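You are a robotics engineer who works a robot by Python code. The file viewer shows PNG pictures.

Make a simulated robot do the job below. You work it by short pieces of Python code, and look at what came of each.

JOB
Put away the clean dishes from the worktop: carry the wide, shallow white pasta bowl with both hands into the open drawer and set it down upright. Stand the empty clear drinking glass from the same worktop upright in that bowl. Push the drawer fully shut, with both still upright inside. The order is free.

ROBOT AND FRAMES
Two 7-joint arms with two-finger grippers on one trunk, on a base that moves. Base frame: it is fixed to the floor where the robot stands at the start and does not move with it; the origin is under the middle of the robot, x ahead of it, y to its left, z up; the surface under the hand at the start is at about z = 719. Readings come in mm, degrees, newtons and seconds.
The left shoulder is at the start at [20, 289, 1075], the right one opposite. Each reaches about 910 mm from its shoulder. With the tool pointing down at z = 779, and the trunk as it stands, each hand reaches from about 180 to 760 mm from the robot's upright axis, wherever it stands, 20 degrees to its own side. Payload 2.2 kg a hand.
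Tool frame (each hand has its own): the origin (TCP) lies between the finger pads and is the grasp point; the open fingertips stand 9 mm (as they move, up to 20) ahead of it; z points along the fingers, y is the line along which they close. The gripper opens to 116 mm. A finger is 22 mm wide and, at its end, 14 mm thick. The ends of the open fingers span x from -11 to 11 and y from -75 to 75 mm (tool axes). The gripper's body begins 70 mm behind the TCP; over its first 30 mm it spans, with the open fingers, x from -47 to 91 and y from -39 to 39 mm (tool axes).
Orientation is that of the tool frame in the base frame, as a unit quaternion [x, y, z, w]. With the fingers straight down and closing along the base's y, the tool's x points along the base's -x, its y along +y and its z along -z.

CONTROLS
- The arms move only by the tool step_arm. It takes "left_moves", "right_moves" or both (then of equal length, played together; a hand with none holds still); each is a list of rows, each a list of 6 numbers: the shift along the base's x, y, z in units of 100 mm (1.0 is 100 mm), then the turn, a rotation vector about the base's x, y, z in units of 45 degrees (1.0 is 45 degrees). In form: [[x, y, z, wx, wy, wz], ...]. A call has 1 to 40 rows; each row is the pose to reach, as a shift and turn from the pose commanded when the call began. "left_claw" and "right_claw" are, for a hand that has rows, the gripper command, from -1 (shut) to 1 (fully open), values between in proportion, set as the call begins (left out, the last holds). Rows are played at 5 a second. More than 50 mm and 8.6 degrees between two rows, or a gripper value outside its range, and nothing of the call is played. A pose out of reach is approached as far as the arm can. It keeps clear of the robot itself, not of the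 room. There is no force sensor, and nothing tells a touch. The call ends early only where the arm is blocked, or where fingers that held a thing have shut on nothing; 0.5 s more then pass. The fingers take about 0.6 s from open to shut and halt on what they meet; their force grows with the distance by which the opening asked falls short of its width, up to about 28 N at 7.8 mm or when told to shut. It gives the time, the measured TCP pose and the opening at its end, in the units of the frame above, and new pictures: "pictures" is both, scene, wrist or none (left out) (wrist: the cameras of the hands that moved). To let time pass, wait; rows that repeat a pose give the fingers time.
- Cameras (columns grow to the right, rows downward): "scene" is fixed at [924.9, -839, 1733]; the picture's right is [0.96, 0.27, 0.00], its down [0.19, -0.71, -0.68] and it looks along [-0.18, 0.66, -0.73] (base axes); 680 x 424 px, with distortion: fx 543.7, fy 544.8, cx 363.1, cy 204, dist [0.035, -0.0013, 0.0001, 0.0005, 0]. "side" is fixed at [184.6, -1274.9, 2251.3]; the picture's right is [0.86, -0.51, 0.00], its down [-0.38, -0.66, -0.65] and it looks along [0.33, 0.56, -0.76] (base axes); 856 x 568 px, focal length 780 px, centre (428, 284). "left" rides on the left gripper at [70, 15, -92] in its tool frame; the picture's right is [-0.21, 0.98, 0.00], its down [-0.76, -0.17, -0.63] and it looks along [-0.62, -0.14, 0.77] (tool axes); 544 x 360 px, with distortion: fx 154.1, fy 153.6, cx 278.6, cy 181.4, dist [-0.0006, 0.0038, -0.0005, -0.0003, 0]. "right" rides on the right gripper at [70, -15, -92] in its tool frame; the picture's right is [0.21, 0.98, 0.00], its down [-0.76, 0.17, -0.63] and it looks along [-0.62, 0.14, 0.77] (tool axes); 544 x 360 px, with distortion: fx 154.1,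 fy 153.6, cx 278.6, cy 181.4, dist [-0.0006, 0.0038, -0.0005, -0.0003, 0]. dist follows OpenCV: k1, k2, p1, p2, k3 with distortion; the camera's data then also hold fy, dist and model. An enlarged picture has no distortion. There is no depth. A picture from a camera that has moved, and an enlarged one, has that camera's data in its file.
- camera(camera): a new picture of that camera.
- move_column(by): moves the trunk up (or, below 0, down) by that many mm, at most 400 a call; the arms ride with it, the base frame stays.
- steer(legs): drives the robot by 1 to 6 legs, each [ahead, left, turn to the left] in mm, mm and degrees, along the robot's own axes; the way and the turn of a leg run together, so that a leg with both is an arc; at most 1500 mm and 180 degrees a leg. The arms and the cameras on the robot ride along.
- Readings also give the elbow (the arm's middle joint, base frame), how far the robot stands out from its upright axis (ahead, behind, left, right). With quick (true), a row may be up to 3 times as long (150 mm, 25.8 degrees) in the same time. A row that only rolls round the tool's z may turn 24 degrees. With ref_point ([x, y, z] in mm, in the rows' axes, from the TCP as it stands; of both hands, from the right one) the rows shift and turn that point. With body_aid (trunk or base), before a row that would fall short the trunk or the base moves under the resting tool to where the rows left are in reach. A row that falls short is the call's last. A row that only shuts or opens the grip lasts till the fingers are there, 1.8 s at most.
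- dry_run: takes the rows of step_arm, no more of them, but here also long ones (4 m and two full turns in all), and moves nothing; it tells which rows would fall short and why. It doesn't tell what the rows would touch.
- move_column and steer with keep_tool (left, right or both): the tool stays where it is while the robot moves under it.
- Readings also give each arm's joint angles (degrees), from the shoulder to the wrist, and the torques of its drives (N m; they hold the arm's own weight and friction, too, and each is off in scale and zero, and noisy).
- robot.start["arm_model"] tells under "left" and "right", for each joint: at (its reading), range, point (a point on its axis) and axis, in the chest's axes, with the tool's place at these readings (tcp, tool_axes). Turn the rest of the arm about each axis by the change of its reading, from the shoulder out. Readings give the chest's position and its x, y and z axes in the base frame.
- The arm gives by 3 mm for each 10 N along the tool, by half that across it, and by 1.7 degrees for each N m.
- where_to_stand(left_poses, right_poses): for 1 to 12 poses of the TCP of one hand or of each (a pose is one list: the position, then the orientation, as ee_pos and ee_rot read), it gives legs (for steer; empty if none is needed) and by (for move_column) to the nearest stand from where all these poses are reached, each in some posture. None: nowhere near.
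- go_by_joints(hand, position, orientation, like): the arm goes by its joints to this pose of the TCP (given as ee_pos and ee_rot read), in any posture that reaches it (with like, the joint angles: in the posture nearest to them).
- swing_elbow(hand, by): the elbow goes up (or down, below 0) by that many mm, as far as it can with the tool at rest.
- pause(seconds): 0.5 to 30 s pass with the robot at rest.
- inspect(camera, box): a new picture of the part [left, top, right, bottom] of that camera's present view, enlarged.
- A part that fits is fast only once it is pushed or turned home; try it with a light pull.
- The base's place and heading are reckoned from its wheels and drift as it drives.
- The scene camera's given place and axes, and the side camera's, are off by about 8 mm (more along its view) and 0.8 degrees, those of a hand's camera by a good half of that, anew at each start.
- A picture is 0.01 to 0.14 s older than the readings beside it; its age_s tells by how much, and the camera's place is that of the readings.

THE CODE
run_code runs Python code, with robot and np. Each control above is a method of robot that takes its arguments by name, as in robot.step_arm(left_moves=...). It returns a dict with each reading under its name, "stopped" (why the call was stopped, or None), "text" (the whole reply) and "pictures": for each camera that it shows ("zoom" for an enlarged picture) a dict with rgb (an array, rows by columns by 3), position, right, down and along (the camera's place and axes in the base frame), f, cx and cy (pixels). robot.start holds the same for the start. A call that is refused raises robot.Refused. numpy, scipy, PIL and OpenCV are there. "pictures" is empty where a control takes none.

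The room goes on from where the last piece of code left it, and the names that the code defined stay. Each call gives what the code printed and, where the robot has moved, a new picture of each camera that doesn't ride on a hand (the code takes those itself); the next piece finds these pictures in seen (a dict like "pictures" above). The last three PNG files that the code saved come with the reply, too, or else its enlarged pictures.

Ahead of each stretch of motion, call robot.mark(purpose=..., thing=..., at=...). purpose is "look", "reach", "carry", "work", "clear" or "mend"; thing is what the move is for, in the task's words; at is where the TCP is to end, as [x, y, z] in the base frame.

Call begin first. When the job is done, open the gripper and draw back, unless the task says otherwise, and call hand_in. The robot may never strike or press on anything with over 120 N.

Request:
begin()

```text
The code runs in /workdir/runs/start0.
clock: 0.0
left_ee_pos: [506.2, -6.7, 1215.6]
left_ee_rot: [-0.001, 1.0, 0.0, -0.001]
left_gripper_width: 114.6
left_joint angles: [148.4, -15.9, 29.8, 48.2, -3.3, -96.7, 32.8]
left_joint torques: [16.98, 9.28, -0.05, -7.29, 0.03, 0.07, -0.04]
left_elbow: [225.3, 175.2, 1354.4]
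right_ee_pos: [458.2, -479.3, 1190.8]
right_ee_rot: [0.001, 1.0, 0.001, -0.001]
right_gripper_width: 114.5
right_joint angles: [164.9, 7.3, -21.6, 80.7, -1.0, -82.4, -22.6]
right_joint torques: [13.88, -8.78, 0.74, -10.05, -0.09, 0.02, 0.04]
right_elbow: [144.0, -344.6, 1415.7]
trunk travel left (down, up): [-218.0, 272.0]
robot x, y, heading: [-0.4, 3.0, 0.0]
stands out: [561.0, 294.0, 357.0, 555.0]
chest position: [4.6, -2.6, 1073.7]
chest axes: [[1.0, 0.0, -0.0036], [0.0, 1.0, 0.0025], [0.0036, -0.0025, 1.0]]
at 0 s; pictures: scene, side
```

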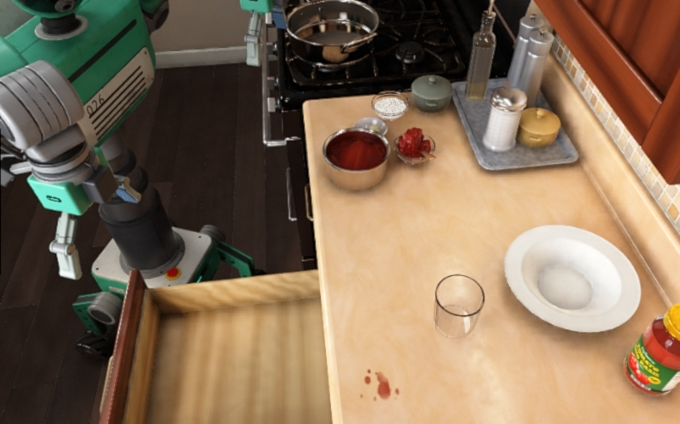

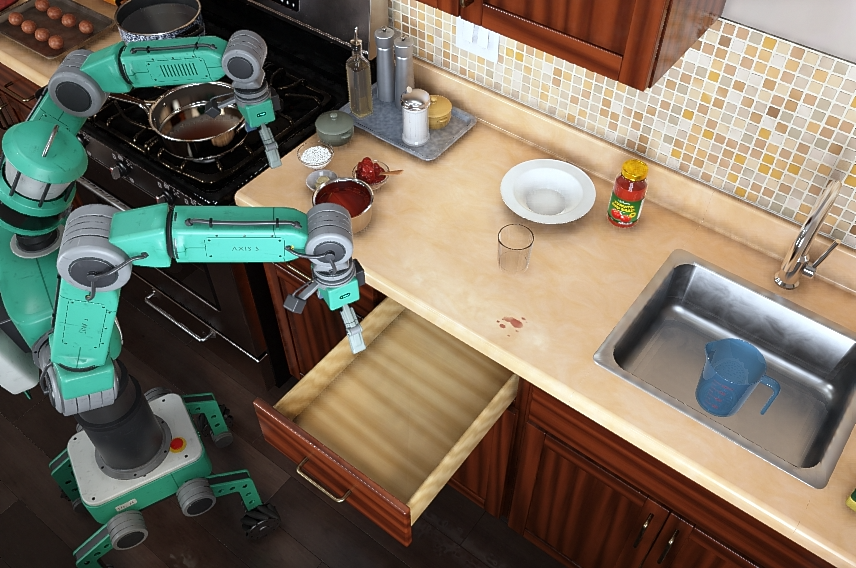

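```python
import json
s=robot.start
for k,v in s.items():
    if k not in('pictures','text'): print(k, v)
for k,v in s['pictures'].items():
    print(k,{a:(b if a!='rgb' else b.shape) for a,b in v.items()})
from PIL import Image
r=robot.inspect(camera='side',box=[470,130,670,290]); z1=r['pictures']['zoom']; print({a:(b if a!='rgb' else b.shape) for a,b in z1.items()})
r=robot.inspect(camera='scene',box=[420,200,680,360]); z2=r['pictures']['zoom']; print({a:(b if a!='rgb' else b.shape) for a,b in z2.items()})
r=robot.inspect(camera='side',box=[230,270,560,560]); z3=r['pictures']['zoom']; print({a:(b if a!='rgb' else b.shape) for a,b in z3.items()})
```

```text
stopped None
clock 0.0
left_ee_pos [506.2, -6.7, 1215.6]
left_ee_rot [-0.001, 1.0, 0.0, -0.001]
left_gripper_width 114.6
left_joint angles [148.4, -15.9, 29.8, 48.2, -3.3, -96.7, 32.8]
left_joint torques [16.98, 9.28, -0.05, -7.29, 0.03, 0.07, -0.04]
left_elbow [225.3, 175.2, 1354.4]
right_ee_pos [458.2, -479.3, 1190.8]
right_ee_rot [0.001, 1.0, 0.001, -0.001]
right_gripper_width 114.5
right_joint angles [164.9, 7.3, -21.6, 80.7, -1.0, -82.4, -22.6]
right_joint torques [13.88, -8.78, 0.74, -10.05, -0.09, 0.02, 0.04]
right_elbow [144.0, -344.6, 1415.7]
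trunk travel left (down, up) [-218.0, 272.0]
robot x, y, heading [-0.4, 3.0, 0.0]
stands out [561.0, 294.0, 357.0, 555.0]
chest position [4.6, -2.6, 1073.7]
chest axes [[1.0, 0.0, -0.0036], [0.0, 1.0, 0.0025], [0.0036, -0.0025, 1.0]]
arm_model {'left': {'at': [148.4, -15.88, 29.77, 48.23, -3.3, -96.73, 32.84], 'range': [[-66.0, 170.0], [-23.0, 147.0], [-147.0, 147.0], [2.0, 144.0], [-164.0, 164.0], [-115.0, 115.0], [-172.0, 172.0]], 'point': [[16.1, 218.3, 0.6], [16.1, 291.3, 0.4], [70.8, 261.6, 90.1], [219.4, 177.5, 281.8], [306.8, 123.3, 326.1], [497.2, 0.3, 354.6], [497.5, 0.0, 299.6]], 'axis': [[0.0, -1.0, 0.0025], [-0.8537, 0.0013, 0.5208], [-0.5009, 0.2715, -0.8218], [0.5475, 0.8348, -0.0579], [-0.8336, 0.5381, -0.1247], [-0.5424, -0.8401, 0.0008], [-0.0059, 0.0048, 1.0]], 'slides': [False, False, False, False, False, False, False], 'tcp': [498.4, -0.7, 147.0], 'tool_axes': [[-1.0, 0.0001, -0.0059], [0.0002, 1.0, -0.0048], [0.0059, -0.0048, -1.0]]}, 'right': {'at': [164.94, 7.26, -21.61, 80.73, -1.04, -82.45, -22.58], 'range': [[-66.0, 170.0], [-23.0, 147.0], [-147.0, 147.0], [2.0, 144.0], [-164.0, 164.0], [-115.0, 115.0], [-172.0, 172.0]], 'point': [[16.1, -212.9, 1.6], [16.1, -285.9, 1.8], [43.9, -299.4, 106.6], [136.4, -342.5, 342.1], [238.3, -385.4, 359.8], [447.6, -472.5, 331.4], [447.9, -472.7, 276.4]], 'axis': [[0.0, -1.0, 0.0025], [0.9666, -0.0007, -0.2564], [0.2543, -0.124, 0.9591], [0.3861, 0.9223, 0.0169], [0.9161, -0.3812, -0.1243], [-0.384, -0.9233, 0.0012], [0.0062, -0.0039, -1.0]], 'slides': [False, False, False, False, False, False, False], 'tcp': [448.9, -473.3, 123.7], 'tool_axes': [[-1.0, 0.0001, -0.0062], [0.0001, 1.0, -0.0039], [0.0062, -0.0039, -1.0]]}}
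scene {'position': array([ 924.9, -839. , 1733. ]), 'right': array([0.9641, 0.2657, 0.    ]), 'down': array([ 0.1944, -0.7053, -0.6818]), 'along': array([-0.1811,  0.6573, -0.7316]), 'f': 543.7, 'cx': 363.1, 'cy': 204.0, 'fy': 544.8, 'dist': array([ 0.035 , -0.0013,  0.0001,  0.0005,  0.    ]), 'model': 'radial', 'age_s': 0.087, 'rgb': (424, 680, 3)}
right {'position': array([ 388.5, -494.4, 1282. ]), 'right': array([-0.2145,  0.9767,  0.001 ]), 'down': array([0.7566, 0.1655, 0.6326]), 'along': array([ 0.6177,  0.1365, -0.7744]), 'f': 154.1, 'cx': 278.6, 'cy': 181.4, 'fy': 153.6, 'dist': array([-0.0006,  0.0038, -0.0005, -0.0003,  0.    ]), 'model': 'radial', 'age_s': 0.022, 'rgb': (360, 544, 3)}
left {'position': array([ 435.9,    8.5, 1307.6]), 'right': array([ 2.133e-01,  9.770e-01, -2.000e-04]), 'down': array([ 0.7572, -0.1651,  0.632 ]), 'along': array([ 0.6174, -0.135 , -0.7749]), 'f': 154.1, 'cx': 278.6, 'cy': 181.4, 'fy': 153.6, 'dist': array([-0.0006,  0.0038, -0.0005, -0.0003,  0.    ]), 'model': 'radial', 'age_s': 0.024, 'rgb': (360, 544, 3)}
side {'position': array([  184.6, -1274.9,  2251.3]), 'right': array([ 0.8631, -0.505 ,  0.    ]), 'down': array([-0.3849, -0.6578, -0.6474]), 'along': array([ 0.3269,  0.5588, -0.7621]), 'f': 780.3, 'cx': 428.0, 'cy': 284.0, 'age_s': 0.102, 'rgb': (568, 856, 3)}
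{'position': array([  184.6, -1274.9,  2251.3]), 'right': array([ 0.8631, -0.505 ,  0.    ]), 'down': array([-0.3849, -0.6578, -0.6474]), 'along': array([ 0.3269,  0.5588, -0.7621]), 'f': 2770.0, 'cx': -76.1, 'cy': 546.7, 'age_s': 0.102, 'rgb': (568, 856, 3)}
{'position': array([ 924.9, -839. , 1733. ]), 'right': array([0.9641, 0.2657, 0.    ]), 'down': array([ 0.1944, -0.7053, -0.6818]), 'along': array([-0.1811,  0.6573, -0.7316]), 'f': 1442.6, 'cx': -150.6, 'cy': 11.0, 'age_s': 0.087, 'rgb': (423, 680, 3)}
{'position': array([  184.6, -1274.9,  2251.3]), 'right': array([ 0.8631, -0.505 ,  0.    ]), 'down': array([-0.3849, -0.6578, -0.6474]), 'along': array([ 0.3269,  0.5588, -0.7621]), 'f': 1528.3, 'cx': 492.6, 'cy': 27.4, 'age_s': 0.102, 'rgb': (568, 856, 3)}
at 0 s; pictures: 002_zoom.png, 003_zoom.png, 004_zoom.png
```

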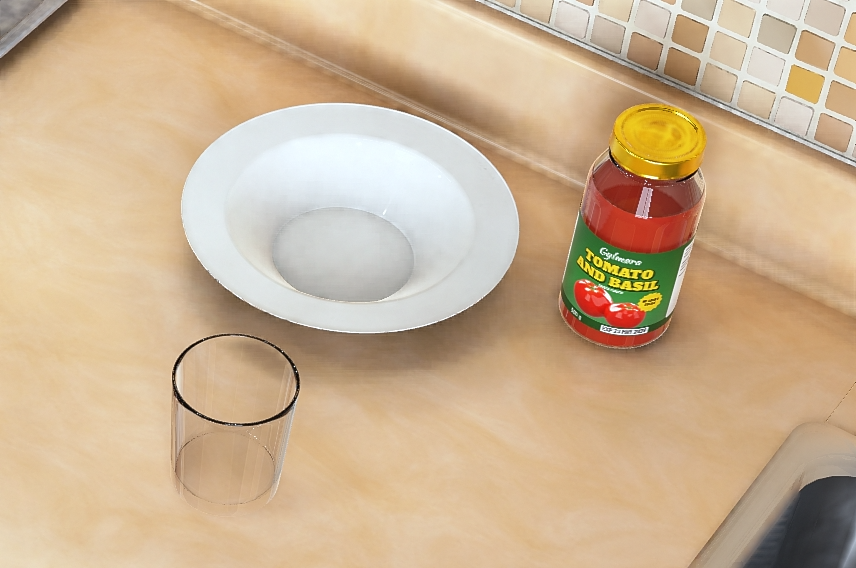

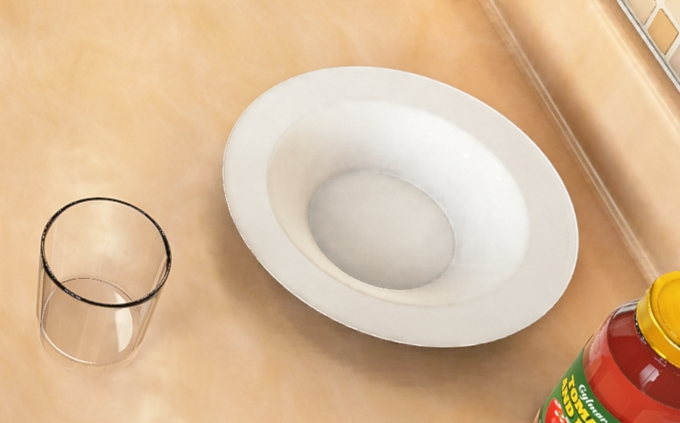

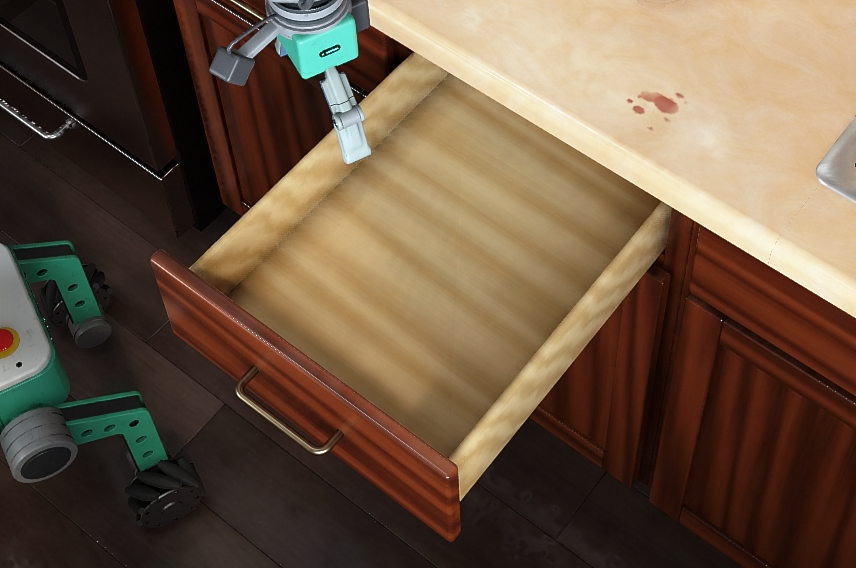

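```python
import cv2
from scipy.spatial.transform import Rotation as Rot
from scipy.optimize import least_squares
P0=robot.start['pictures']
def ray(c,u,v):
    fx=c['f'];fy=c.get('fy',fx)
    if 'dist' in c and c['dist'] is not None:
        K=np.array([[fx,0,c['cx']],[0,fy,c['cy']],[0,0,1]])
        x,y=cv2.undistortPoints(np.array([[[u,v]]],float),K,np.array(c['dist'],float))[0,0]
    else:
        x=(u-c['cx'])/fx;y=(v-c['cy'])/fy
    d=x*c['right']+y*c['down']+c['along']
    return np.array(c['position'],float),d/np.linalg.norm(d)
def onz(c,u,v,z):
    o,d=ray(c,u,v);return o+d*(z-o[2])/d[2]
def proj(c,p):
    p=np.atleast_2d(np.array(p,float))-c['position']
    X=np.stack([p@c['right'],p@c['down'],p@c['along']],1)
    fx=c['f'];fy=c.get('fy',fx)
    x=X[:,0]/X[:,2];y=X[:,1]/X[:,2]
    if 'dist' in c and c['dist'] is not None:
        k1,k2,p1,p2,k3=c['dist'];r2=x*x+y*y;q=1+k1*r2+k2*r2**2+k3*r2**3
        x,y=x*q+2*p1*x*y+p2*(r2+2*x*x),y*q+p1*(r2+2*y*y)+2*p2*x*y
    return np.stack([x*fx+c['cx'],y*fy+c['cy']],1)
def tri(obs):
    A=np.zeros((3,3));b=np.zeros(3);rs=[]
    for c,u,v in obs:
        o,d=ray(c,u,v);M=np.eye(3)-np.outer(d,d);A+=M;b+=M@o;rs.append((o,M))
    p=np.linalg.solve(A,b)
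    return p,[round(float(np.linalg.norm(M@(p-o))),1) for o,M in rs]
def save(c,name,sc=2,box=None):
    im=Image.fromarray(c['rgb'])
    if box: im=im.crop(box)
    im=im.resize((int(im.width*sc),int(im.height*sc)),Image.LANCZOS); im.save(name)
np.set_printoptions(precision=1,suppress=True)
save(P0['left'],'l0.png');save(P0['right'],'r0.png');save(P0['scene'],'s0.png')
```

```text
at 0 s; pictures: l0.png, r0.png, s0.png
```

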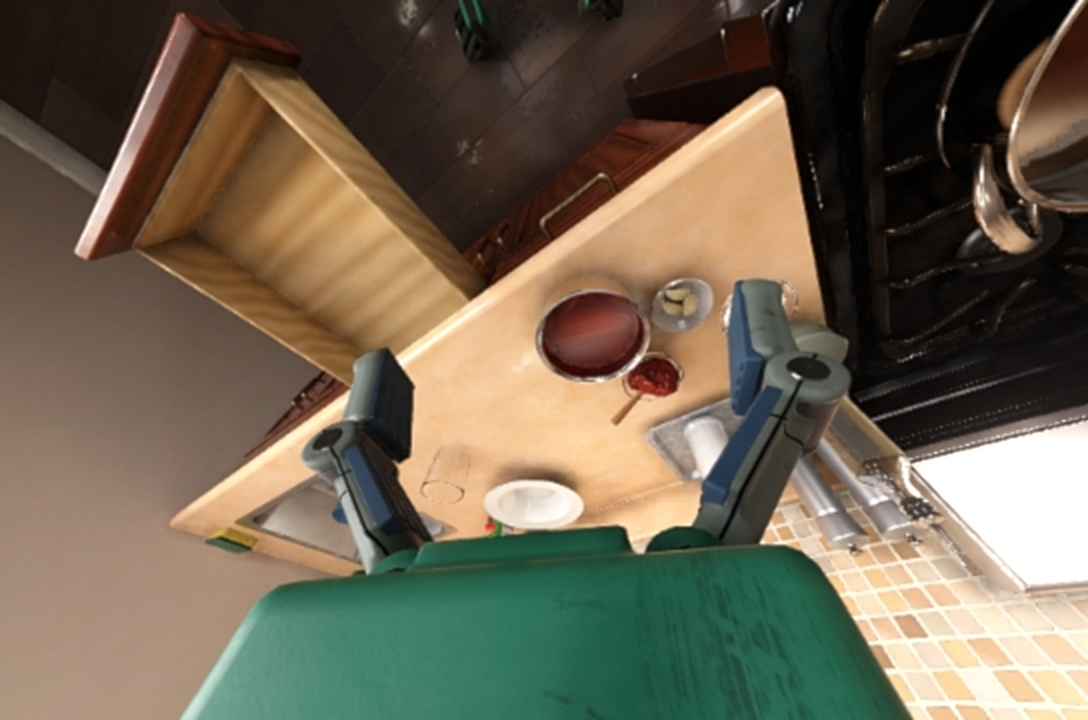

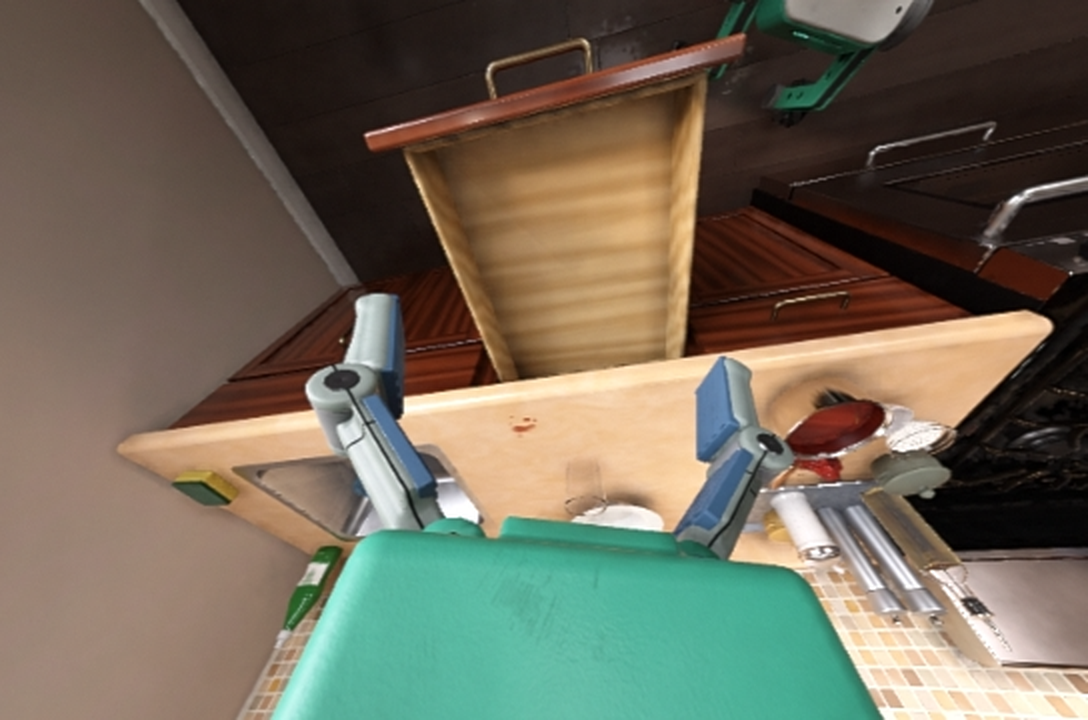

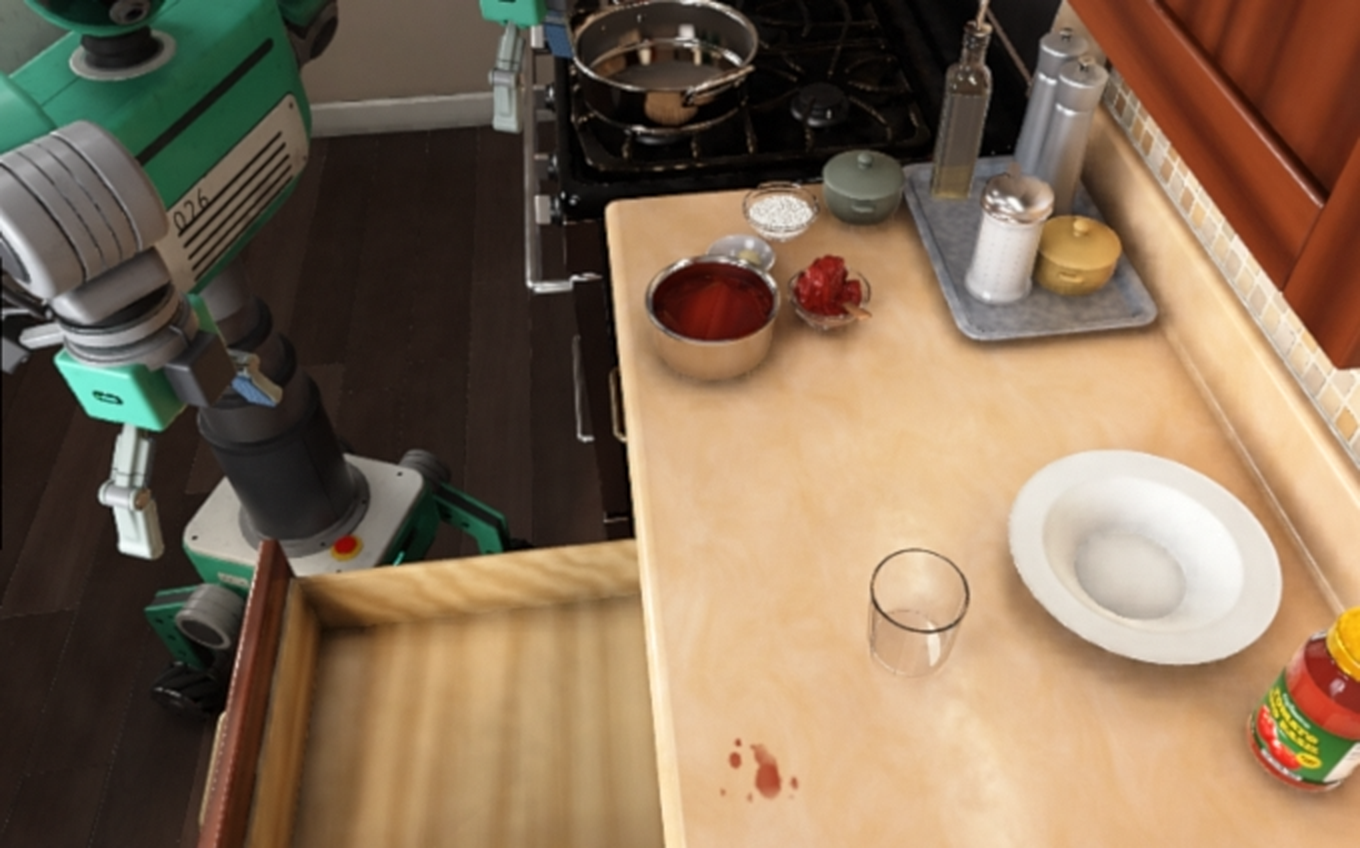

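```python
def zoom(cam,box,name=None,sc=1):
    z=robot.inspect(camera=cam,box=box)['pictures']['zoom']
    if name: save(z,name,sc)
    return z
sc0,si0,L0,R0=P0['scene'],P0['side'],P0['left'],P0['right']
print('stain',tri([(sc0,383.5,387),(z3,662,104),(R0,262,213.5)]))
print('stain',tri([(sc0,383.5,387),(z3,662,104)]))
print('bowl floor',tri([(z1,343,255),(z2,382,229)]))
print('bowl rim c',tri([(z1,350,218),(z2,401,207)]))
print('glass rim c',tri([(z1,236,380),(z2,106,252)]))
print('glass bot c',tri([(z1,225,469),(z2,90,322)]))
za=zoom('right',[170,0,400,153],'za.png',2)
zb=zoom('left',[20,0,290,200],'zb.png',2)
zc=zoom('scene',[90,250,350,424],'zc.png',2)
```

```text
stain (array([ 863.4, -464.8,  899.4]), [8.1, 12.7, 9.6])
stain (array([ 858.9, -481.9,  922.8]), [6.5, 6.5])
bowl floor (array([1113.9, -242.2,  958.8]), [4.0, 4.0])
bowl rim c (array([1118.6, -240. ,  985.7]), [1.7, 1.7])
glass rim c (array([ 944.3, -352. , 1024.8]), [3.6, 3.6])
glass bot c (array([ 944.8, -349.9,  942.2]), [4.8, 4.8])
at 0 s; pictures: za.png, zb.png, zc.png
```

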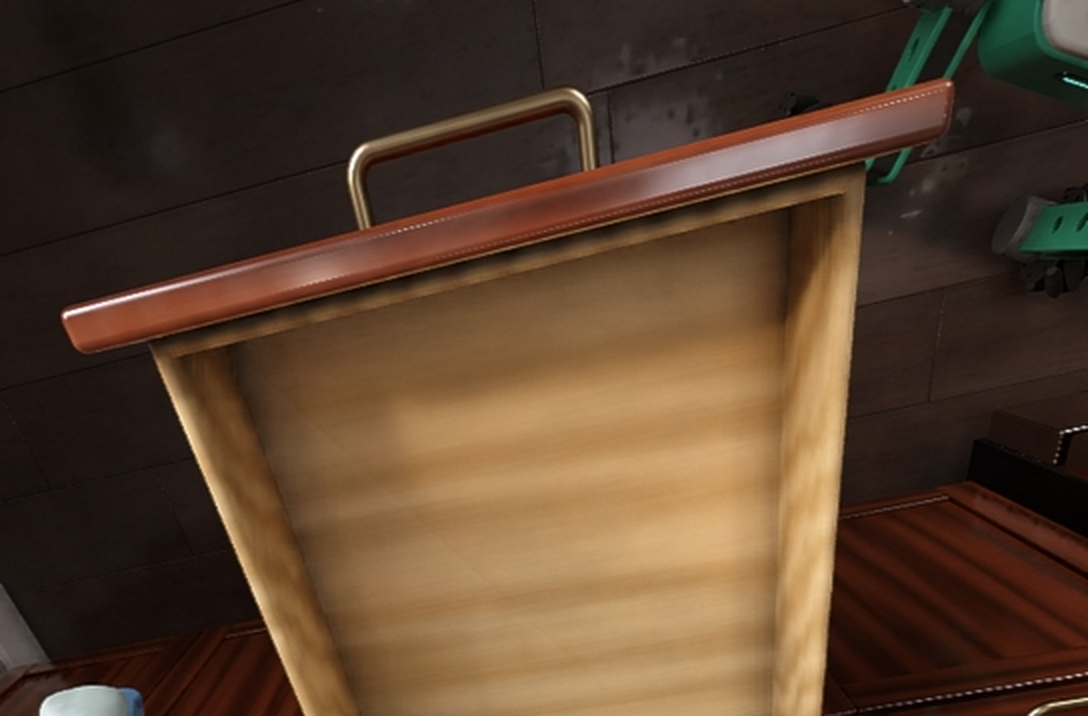

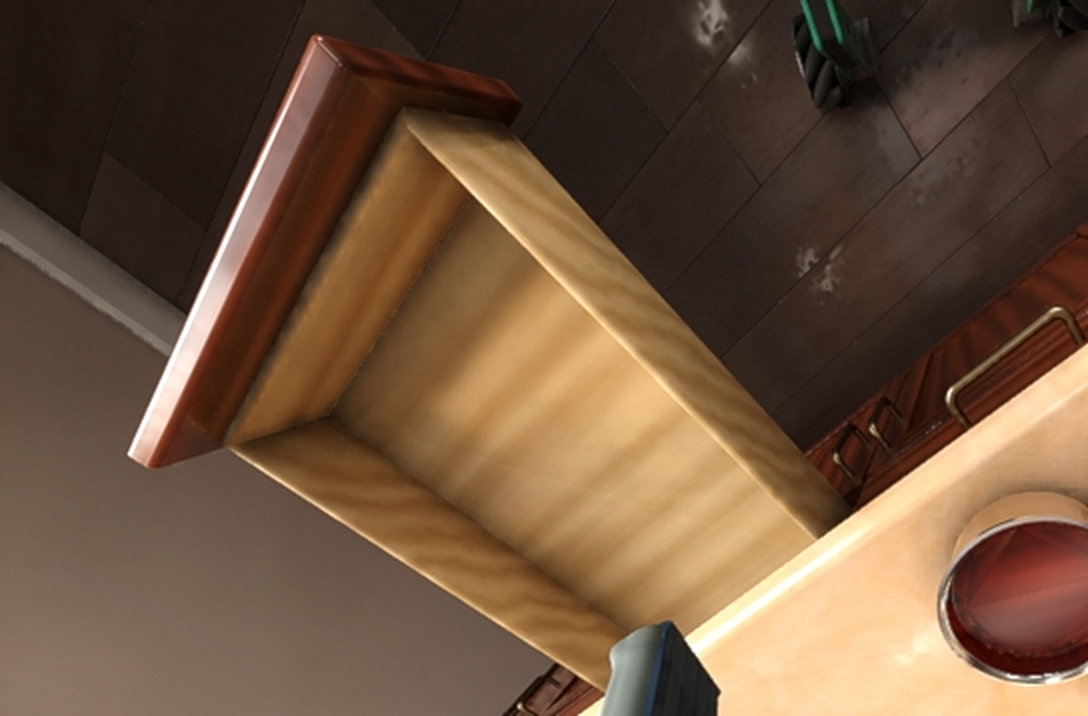

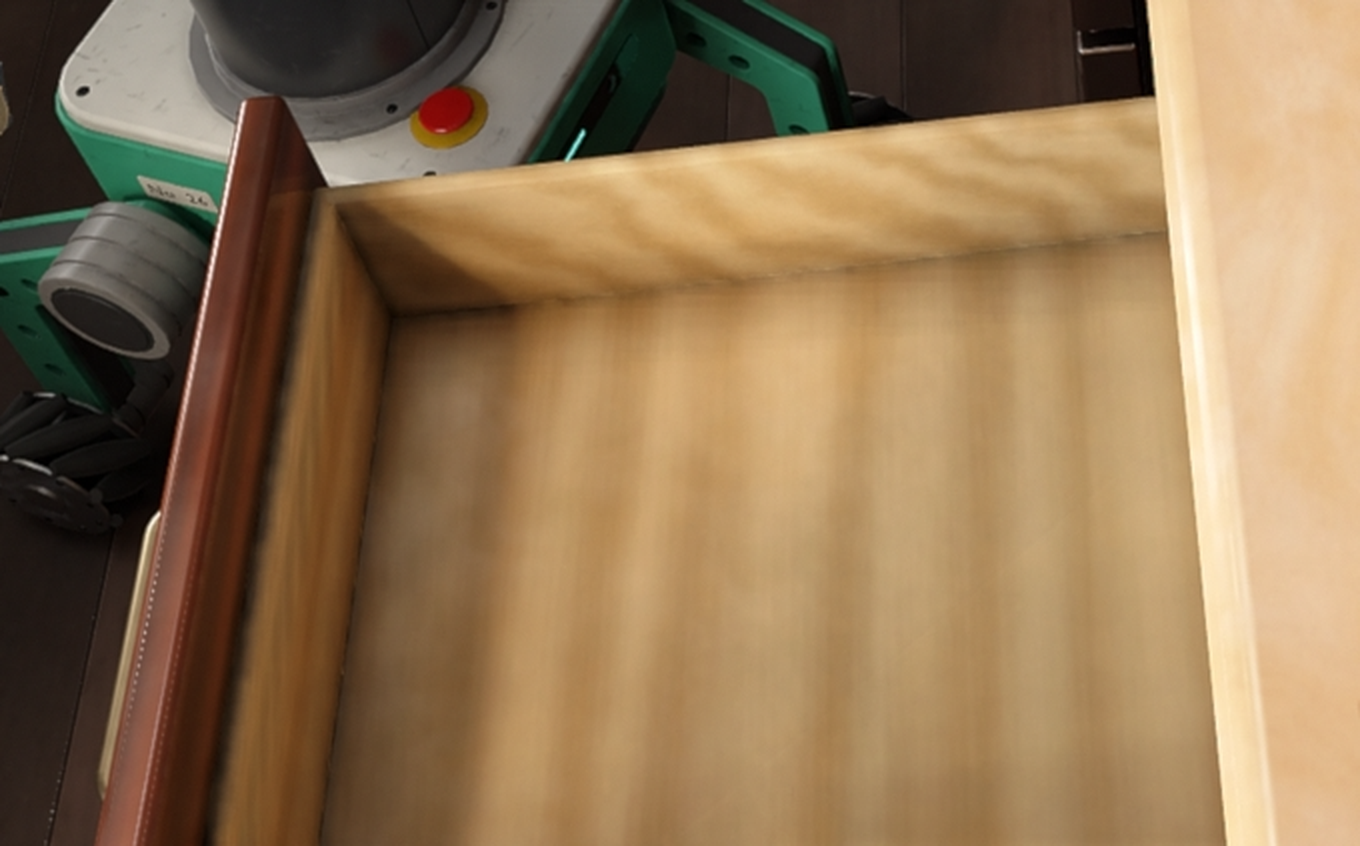

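```python
zd=zoom('left',[200,205,305,275],'zd.png',2)
ze=zoom('right',[240,195,345,265],'ze.png',2)
zf=zoom('left',[255,30,435,220],'zf.png',2)
```

```text
at 0 s; pictures: zd.png, ze.png, zf.png
```

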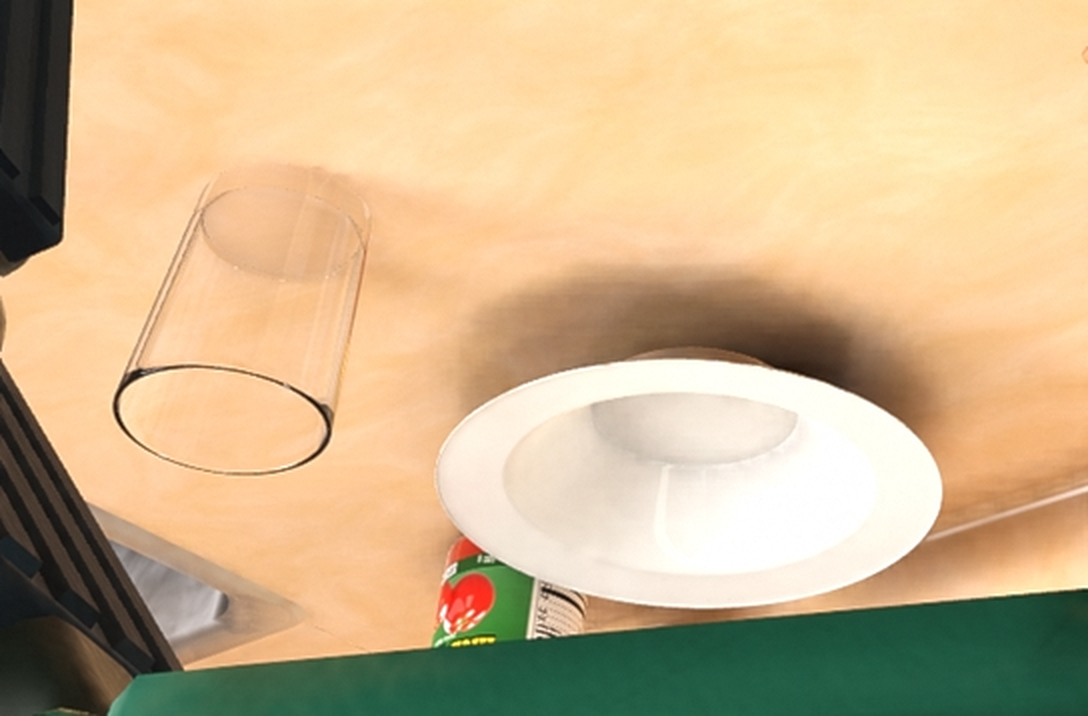

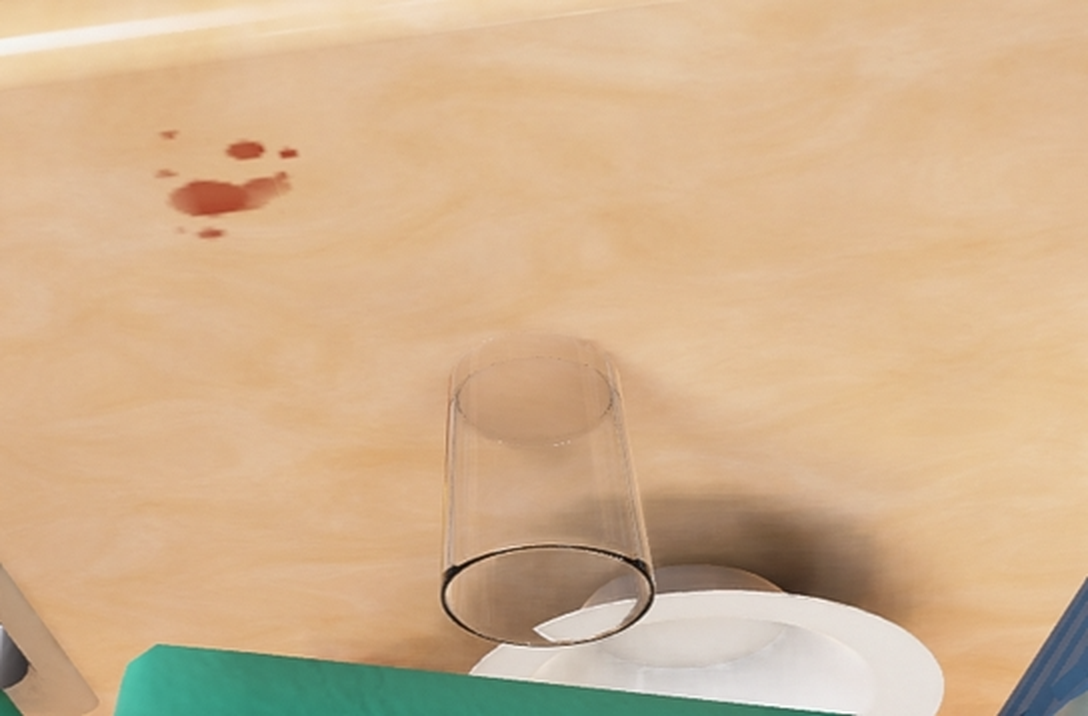

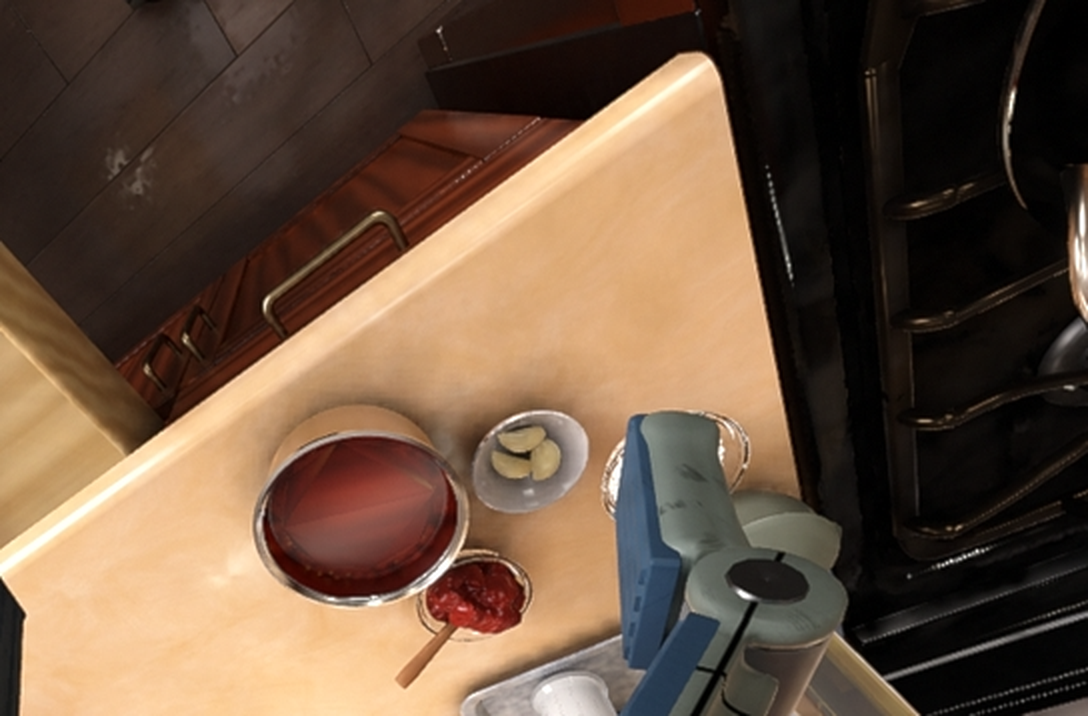

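```python
zg=zoom('scene',[290,70,490,195],'zg.png',1.6)
zh=zoom('side',[225,100,425,233],'zh.png',1.3)
zi=zoom('right',[380,140,544,260],'zi.png',2)
```

```text
at 0 s; pictures: zg.png, zh.png, zi.png
```

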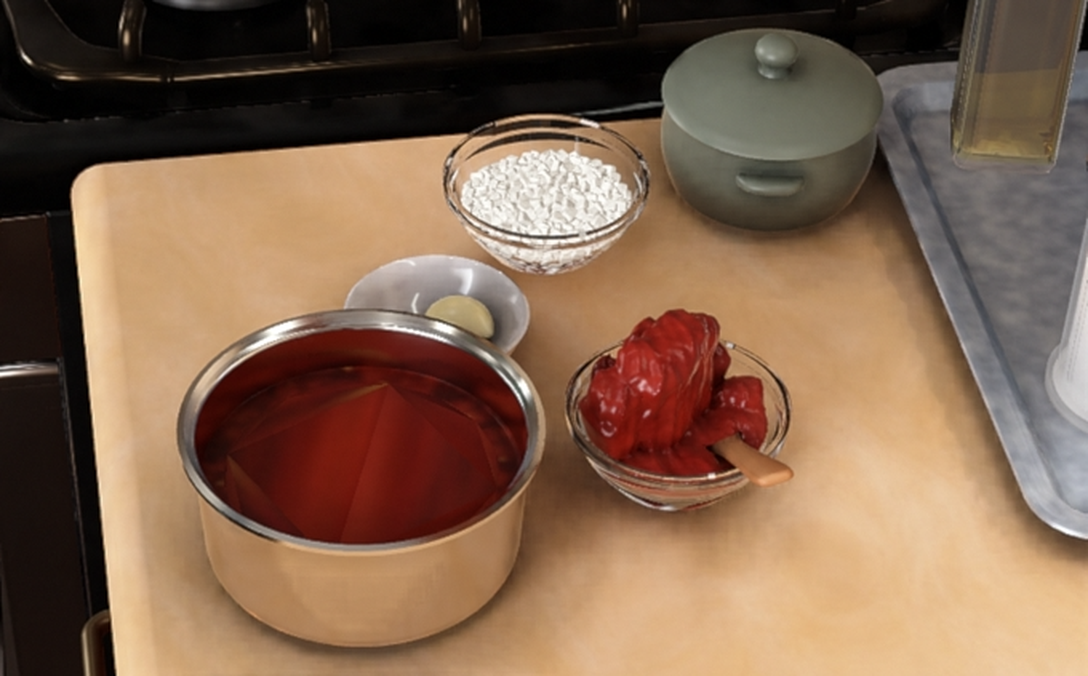

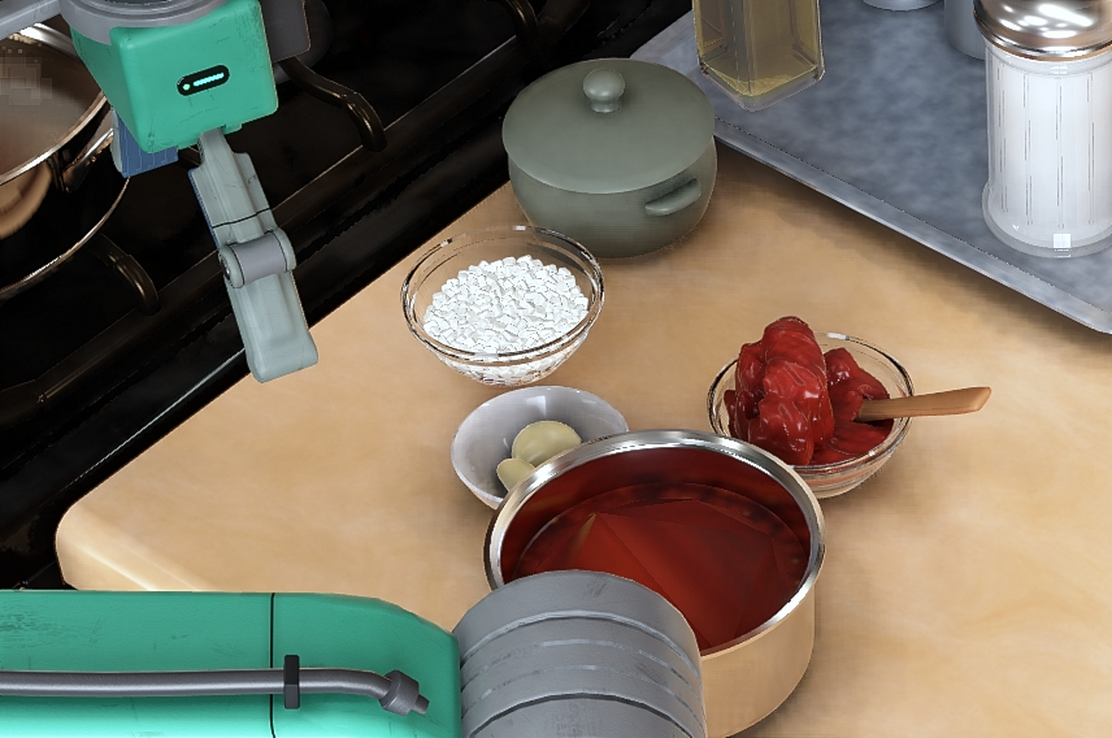

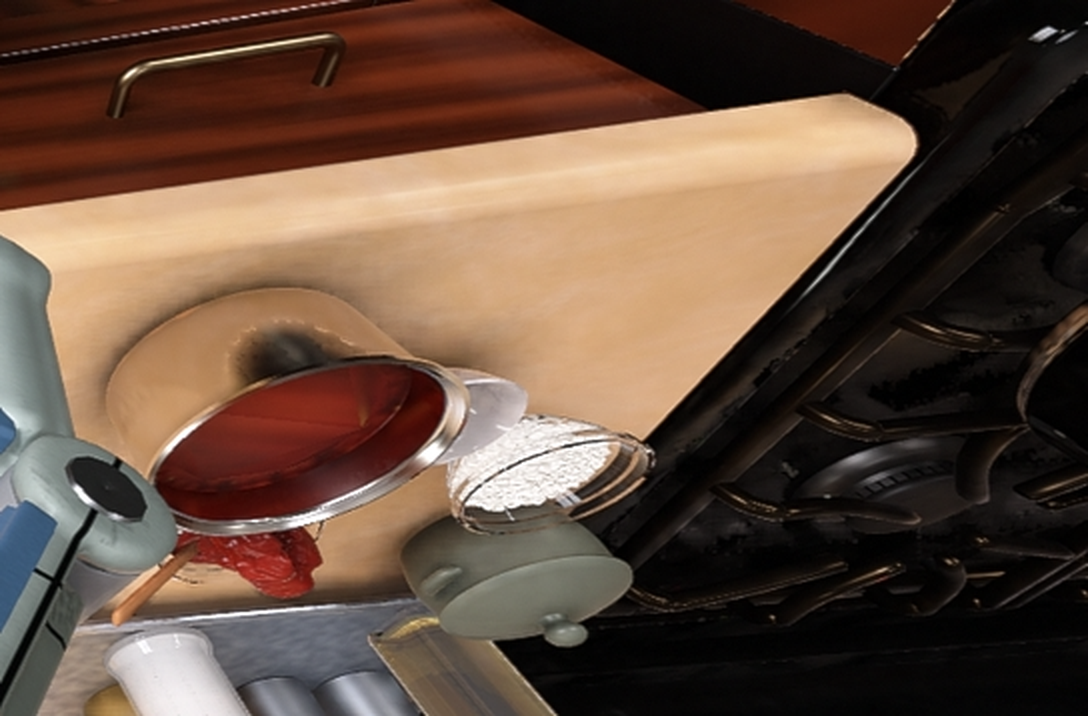

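```python
zj=zoom('scene',[325,345,445,420],'zj.png',1.3)
zk=zoom('side',[440,275,585,371],'zk.png',1)
zl=zoom('side',[240,100,440,370],'zl.png',1.4)
```

```text
at 0 s; pictures: zj.png, zk.png, zl.png
```

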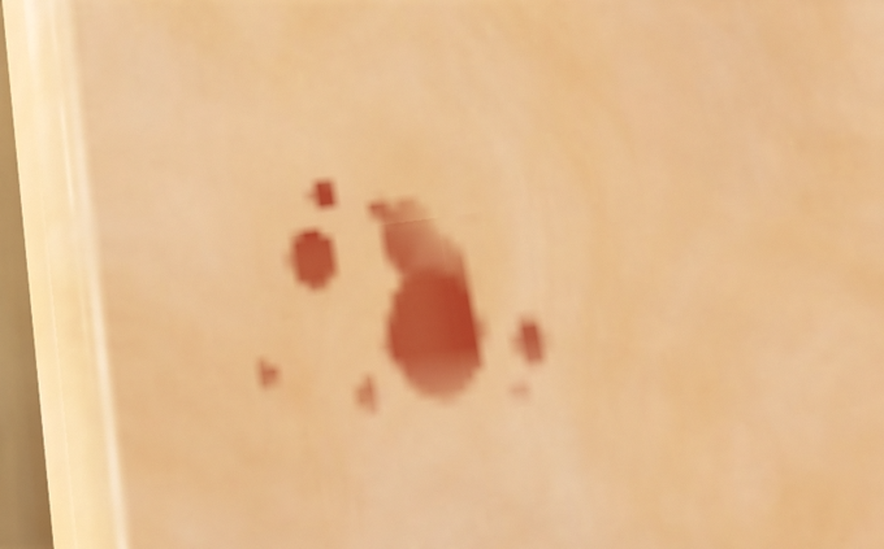

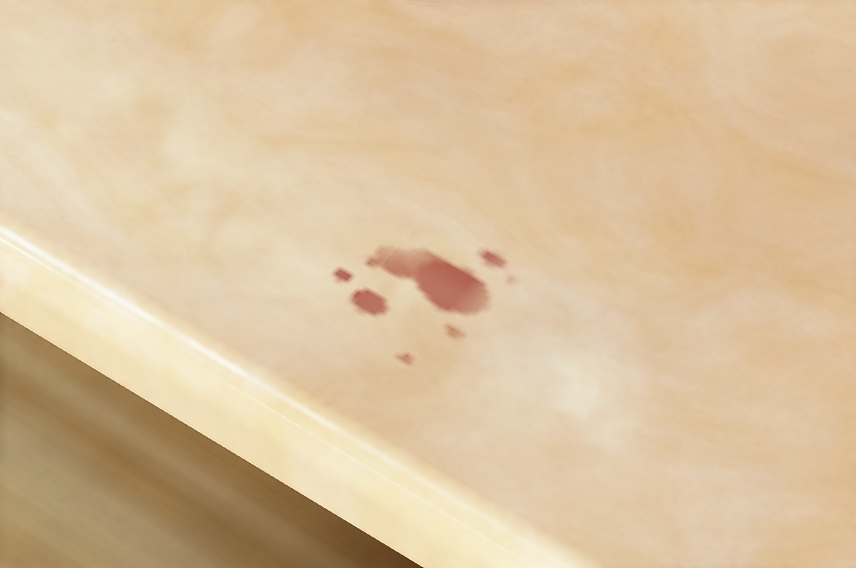

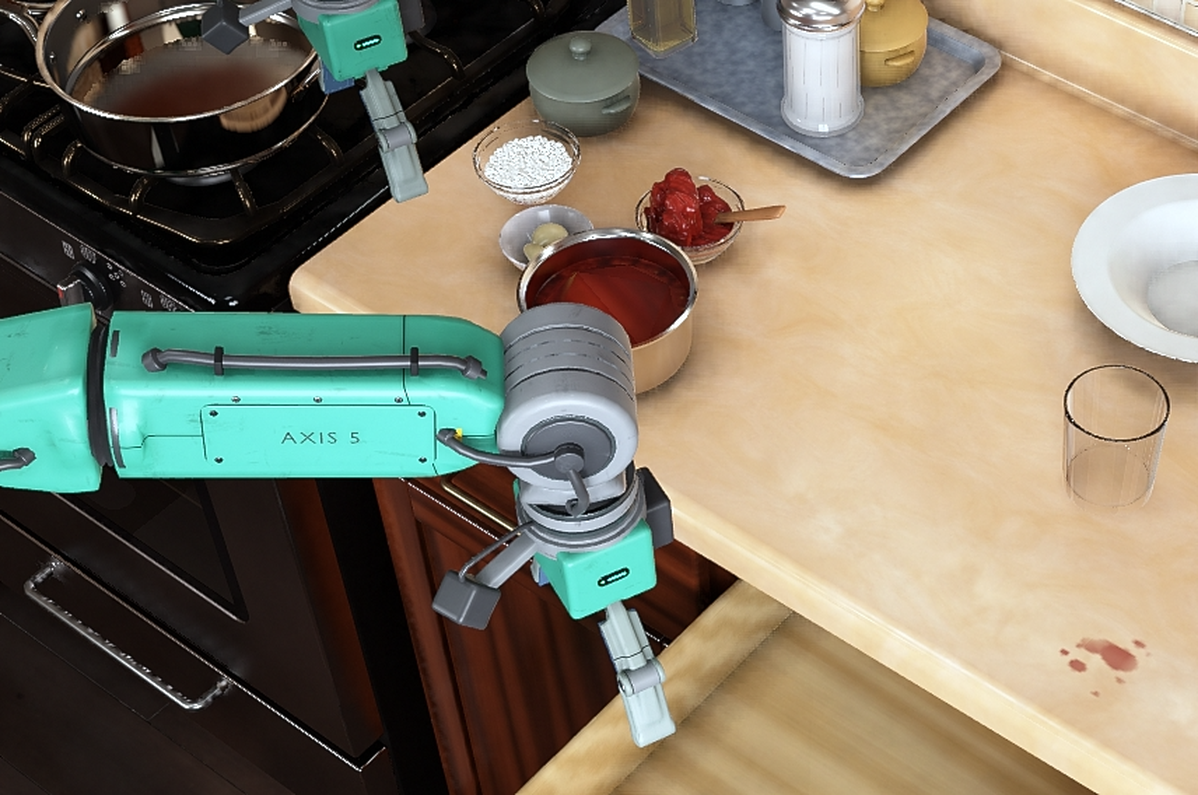

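```python
def bowl_contour(z,seed,thr=None):
    im=z['rgb'].astype(float); im=cv2.GaussianBlur(im,(0,0),0.8)
    s=(im[...,0]-im[...,2])/(im[...,0]+im[...,2]+1)
    m=((s<thr)&(im.sum(2)>380)).astype(np.uint8)
    m=cv2.morphologyEx(m,cv2.MORPH_OPEN,np.ones((5,5),np.uint8))
    n,l=cv2.connectedComponents(m)
    m=(l==l[seed[1],seed[0]]).astype(np.uint8)
    c=max(cv2.findContours(m,cv2.RETR_EXTERNAL,cv2.CHAIN_APPROX_NONE)[0],key=len)[:,0]
    return c
cb1=bowl_contour(z1,(200,200),0.09);cb2=bowl_contour(z2,(245,170),0.13);cbd=bowl_contour(zd,(450,240),0.12)
def dark_ring(z,pts,w=5,n=60):
    e=cv2.fitEllipse(np.array(pts,np.float32)); (cx,cy),(a,b),th=e; th=np.radians(th)
    g=cv2.GaussianBlur(z['rgb'].astype(np.float32).mean(2),(0,0),0.8); out=[]
    from scipy.ndimage import map_coordinates
    R=np.array([[np.cos(th),-np.sin(th)],[np.sin(th),np.cos(th)]])
    for t in np.linspace(0,2*np.pi,n,endpoint=False):
        p=R@[a/2*np.cos(t),b/2*np.sin(t)]+[cx,cy]; nn=R@[b*np.cos(t),a*np.sin(t)]; nn/=np.linalg.norm(nn)
        ss=np.linspace(-w,w,41); q=p+ss[:,None]*nn
        v=map_coordinates(g,[q[:,1],q[:,0]],order=1); out.append(q[v.argmin()])
    return np.array(out)
cg1=dark_ring(z1,[(174,375),(232,335),(298,385),(240,425),(190,346),(283,413)])
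cg2=dark_ring(z2,[(42,245),(98,198),(170,258),(115,305),(60,285),(150,220)])
cgd=dark_ring(zd,np.array([(116,405),(200,367),(330,425),(245,474),(290,387),(150,453)])/2,4)
cge=dark_ring(ze,np.array([(443,595),(550,546),(653,592),(548,645),(470,630),(620,558)])/2,4)
ims=[]
for z,cs in[(z1,[cb1,cg1]),(z2,[cb2,cg2]),(zd,[cbd,cgd]),(ze,[cge])]:
    im=z['rgb'].copy()
    for c in cs:
        for p in c[::max(1,len(c)//80)]: cv2.circle(im,(int(round(p[0])),int(round(p[1]))),1,(0,0,255),-1)
    ims.append(cv2.resize(im,(680,440)))
Image.fromarray(np.vstack([np.hstack(ims[:2]),np.hstack(ims[2:])])).save('c.png')
```

```text
at 0 s; pictures: c.png
```

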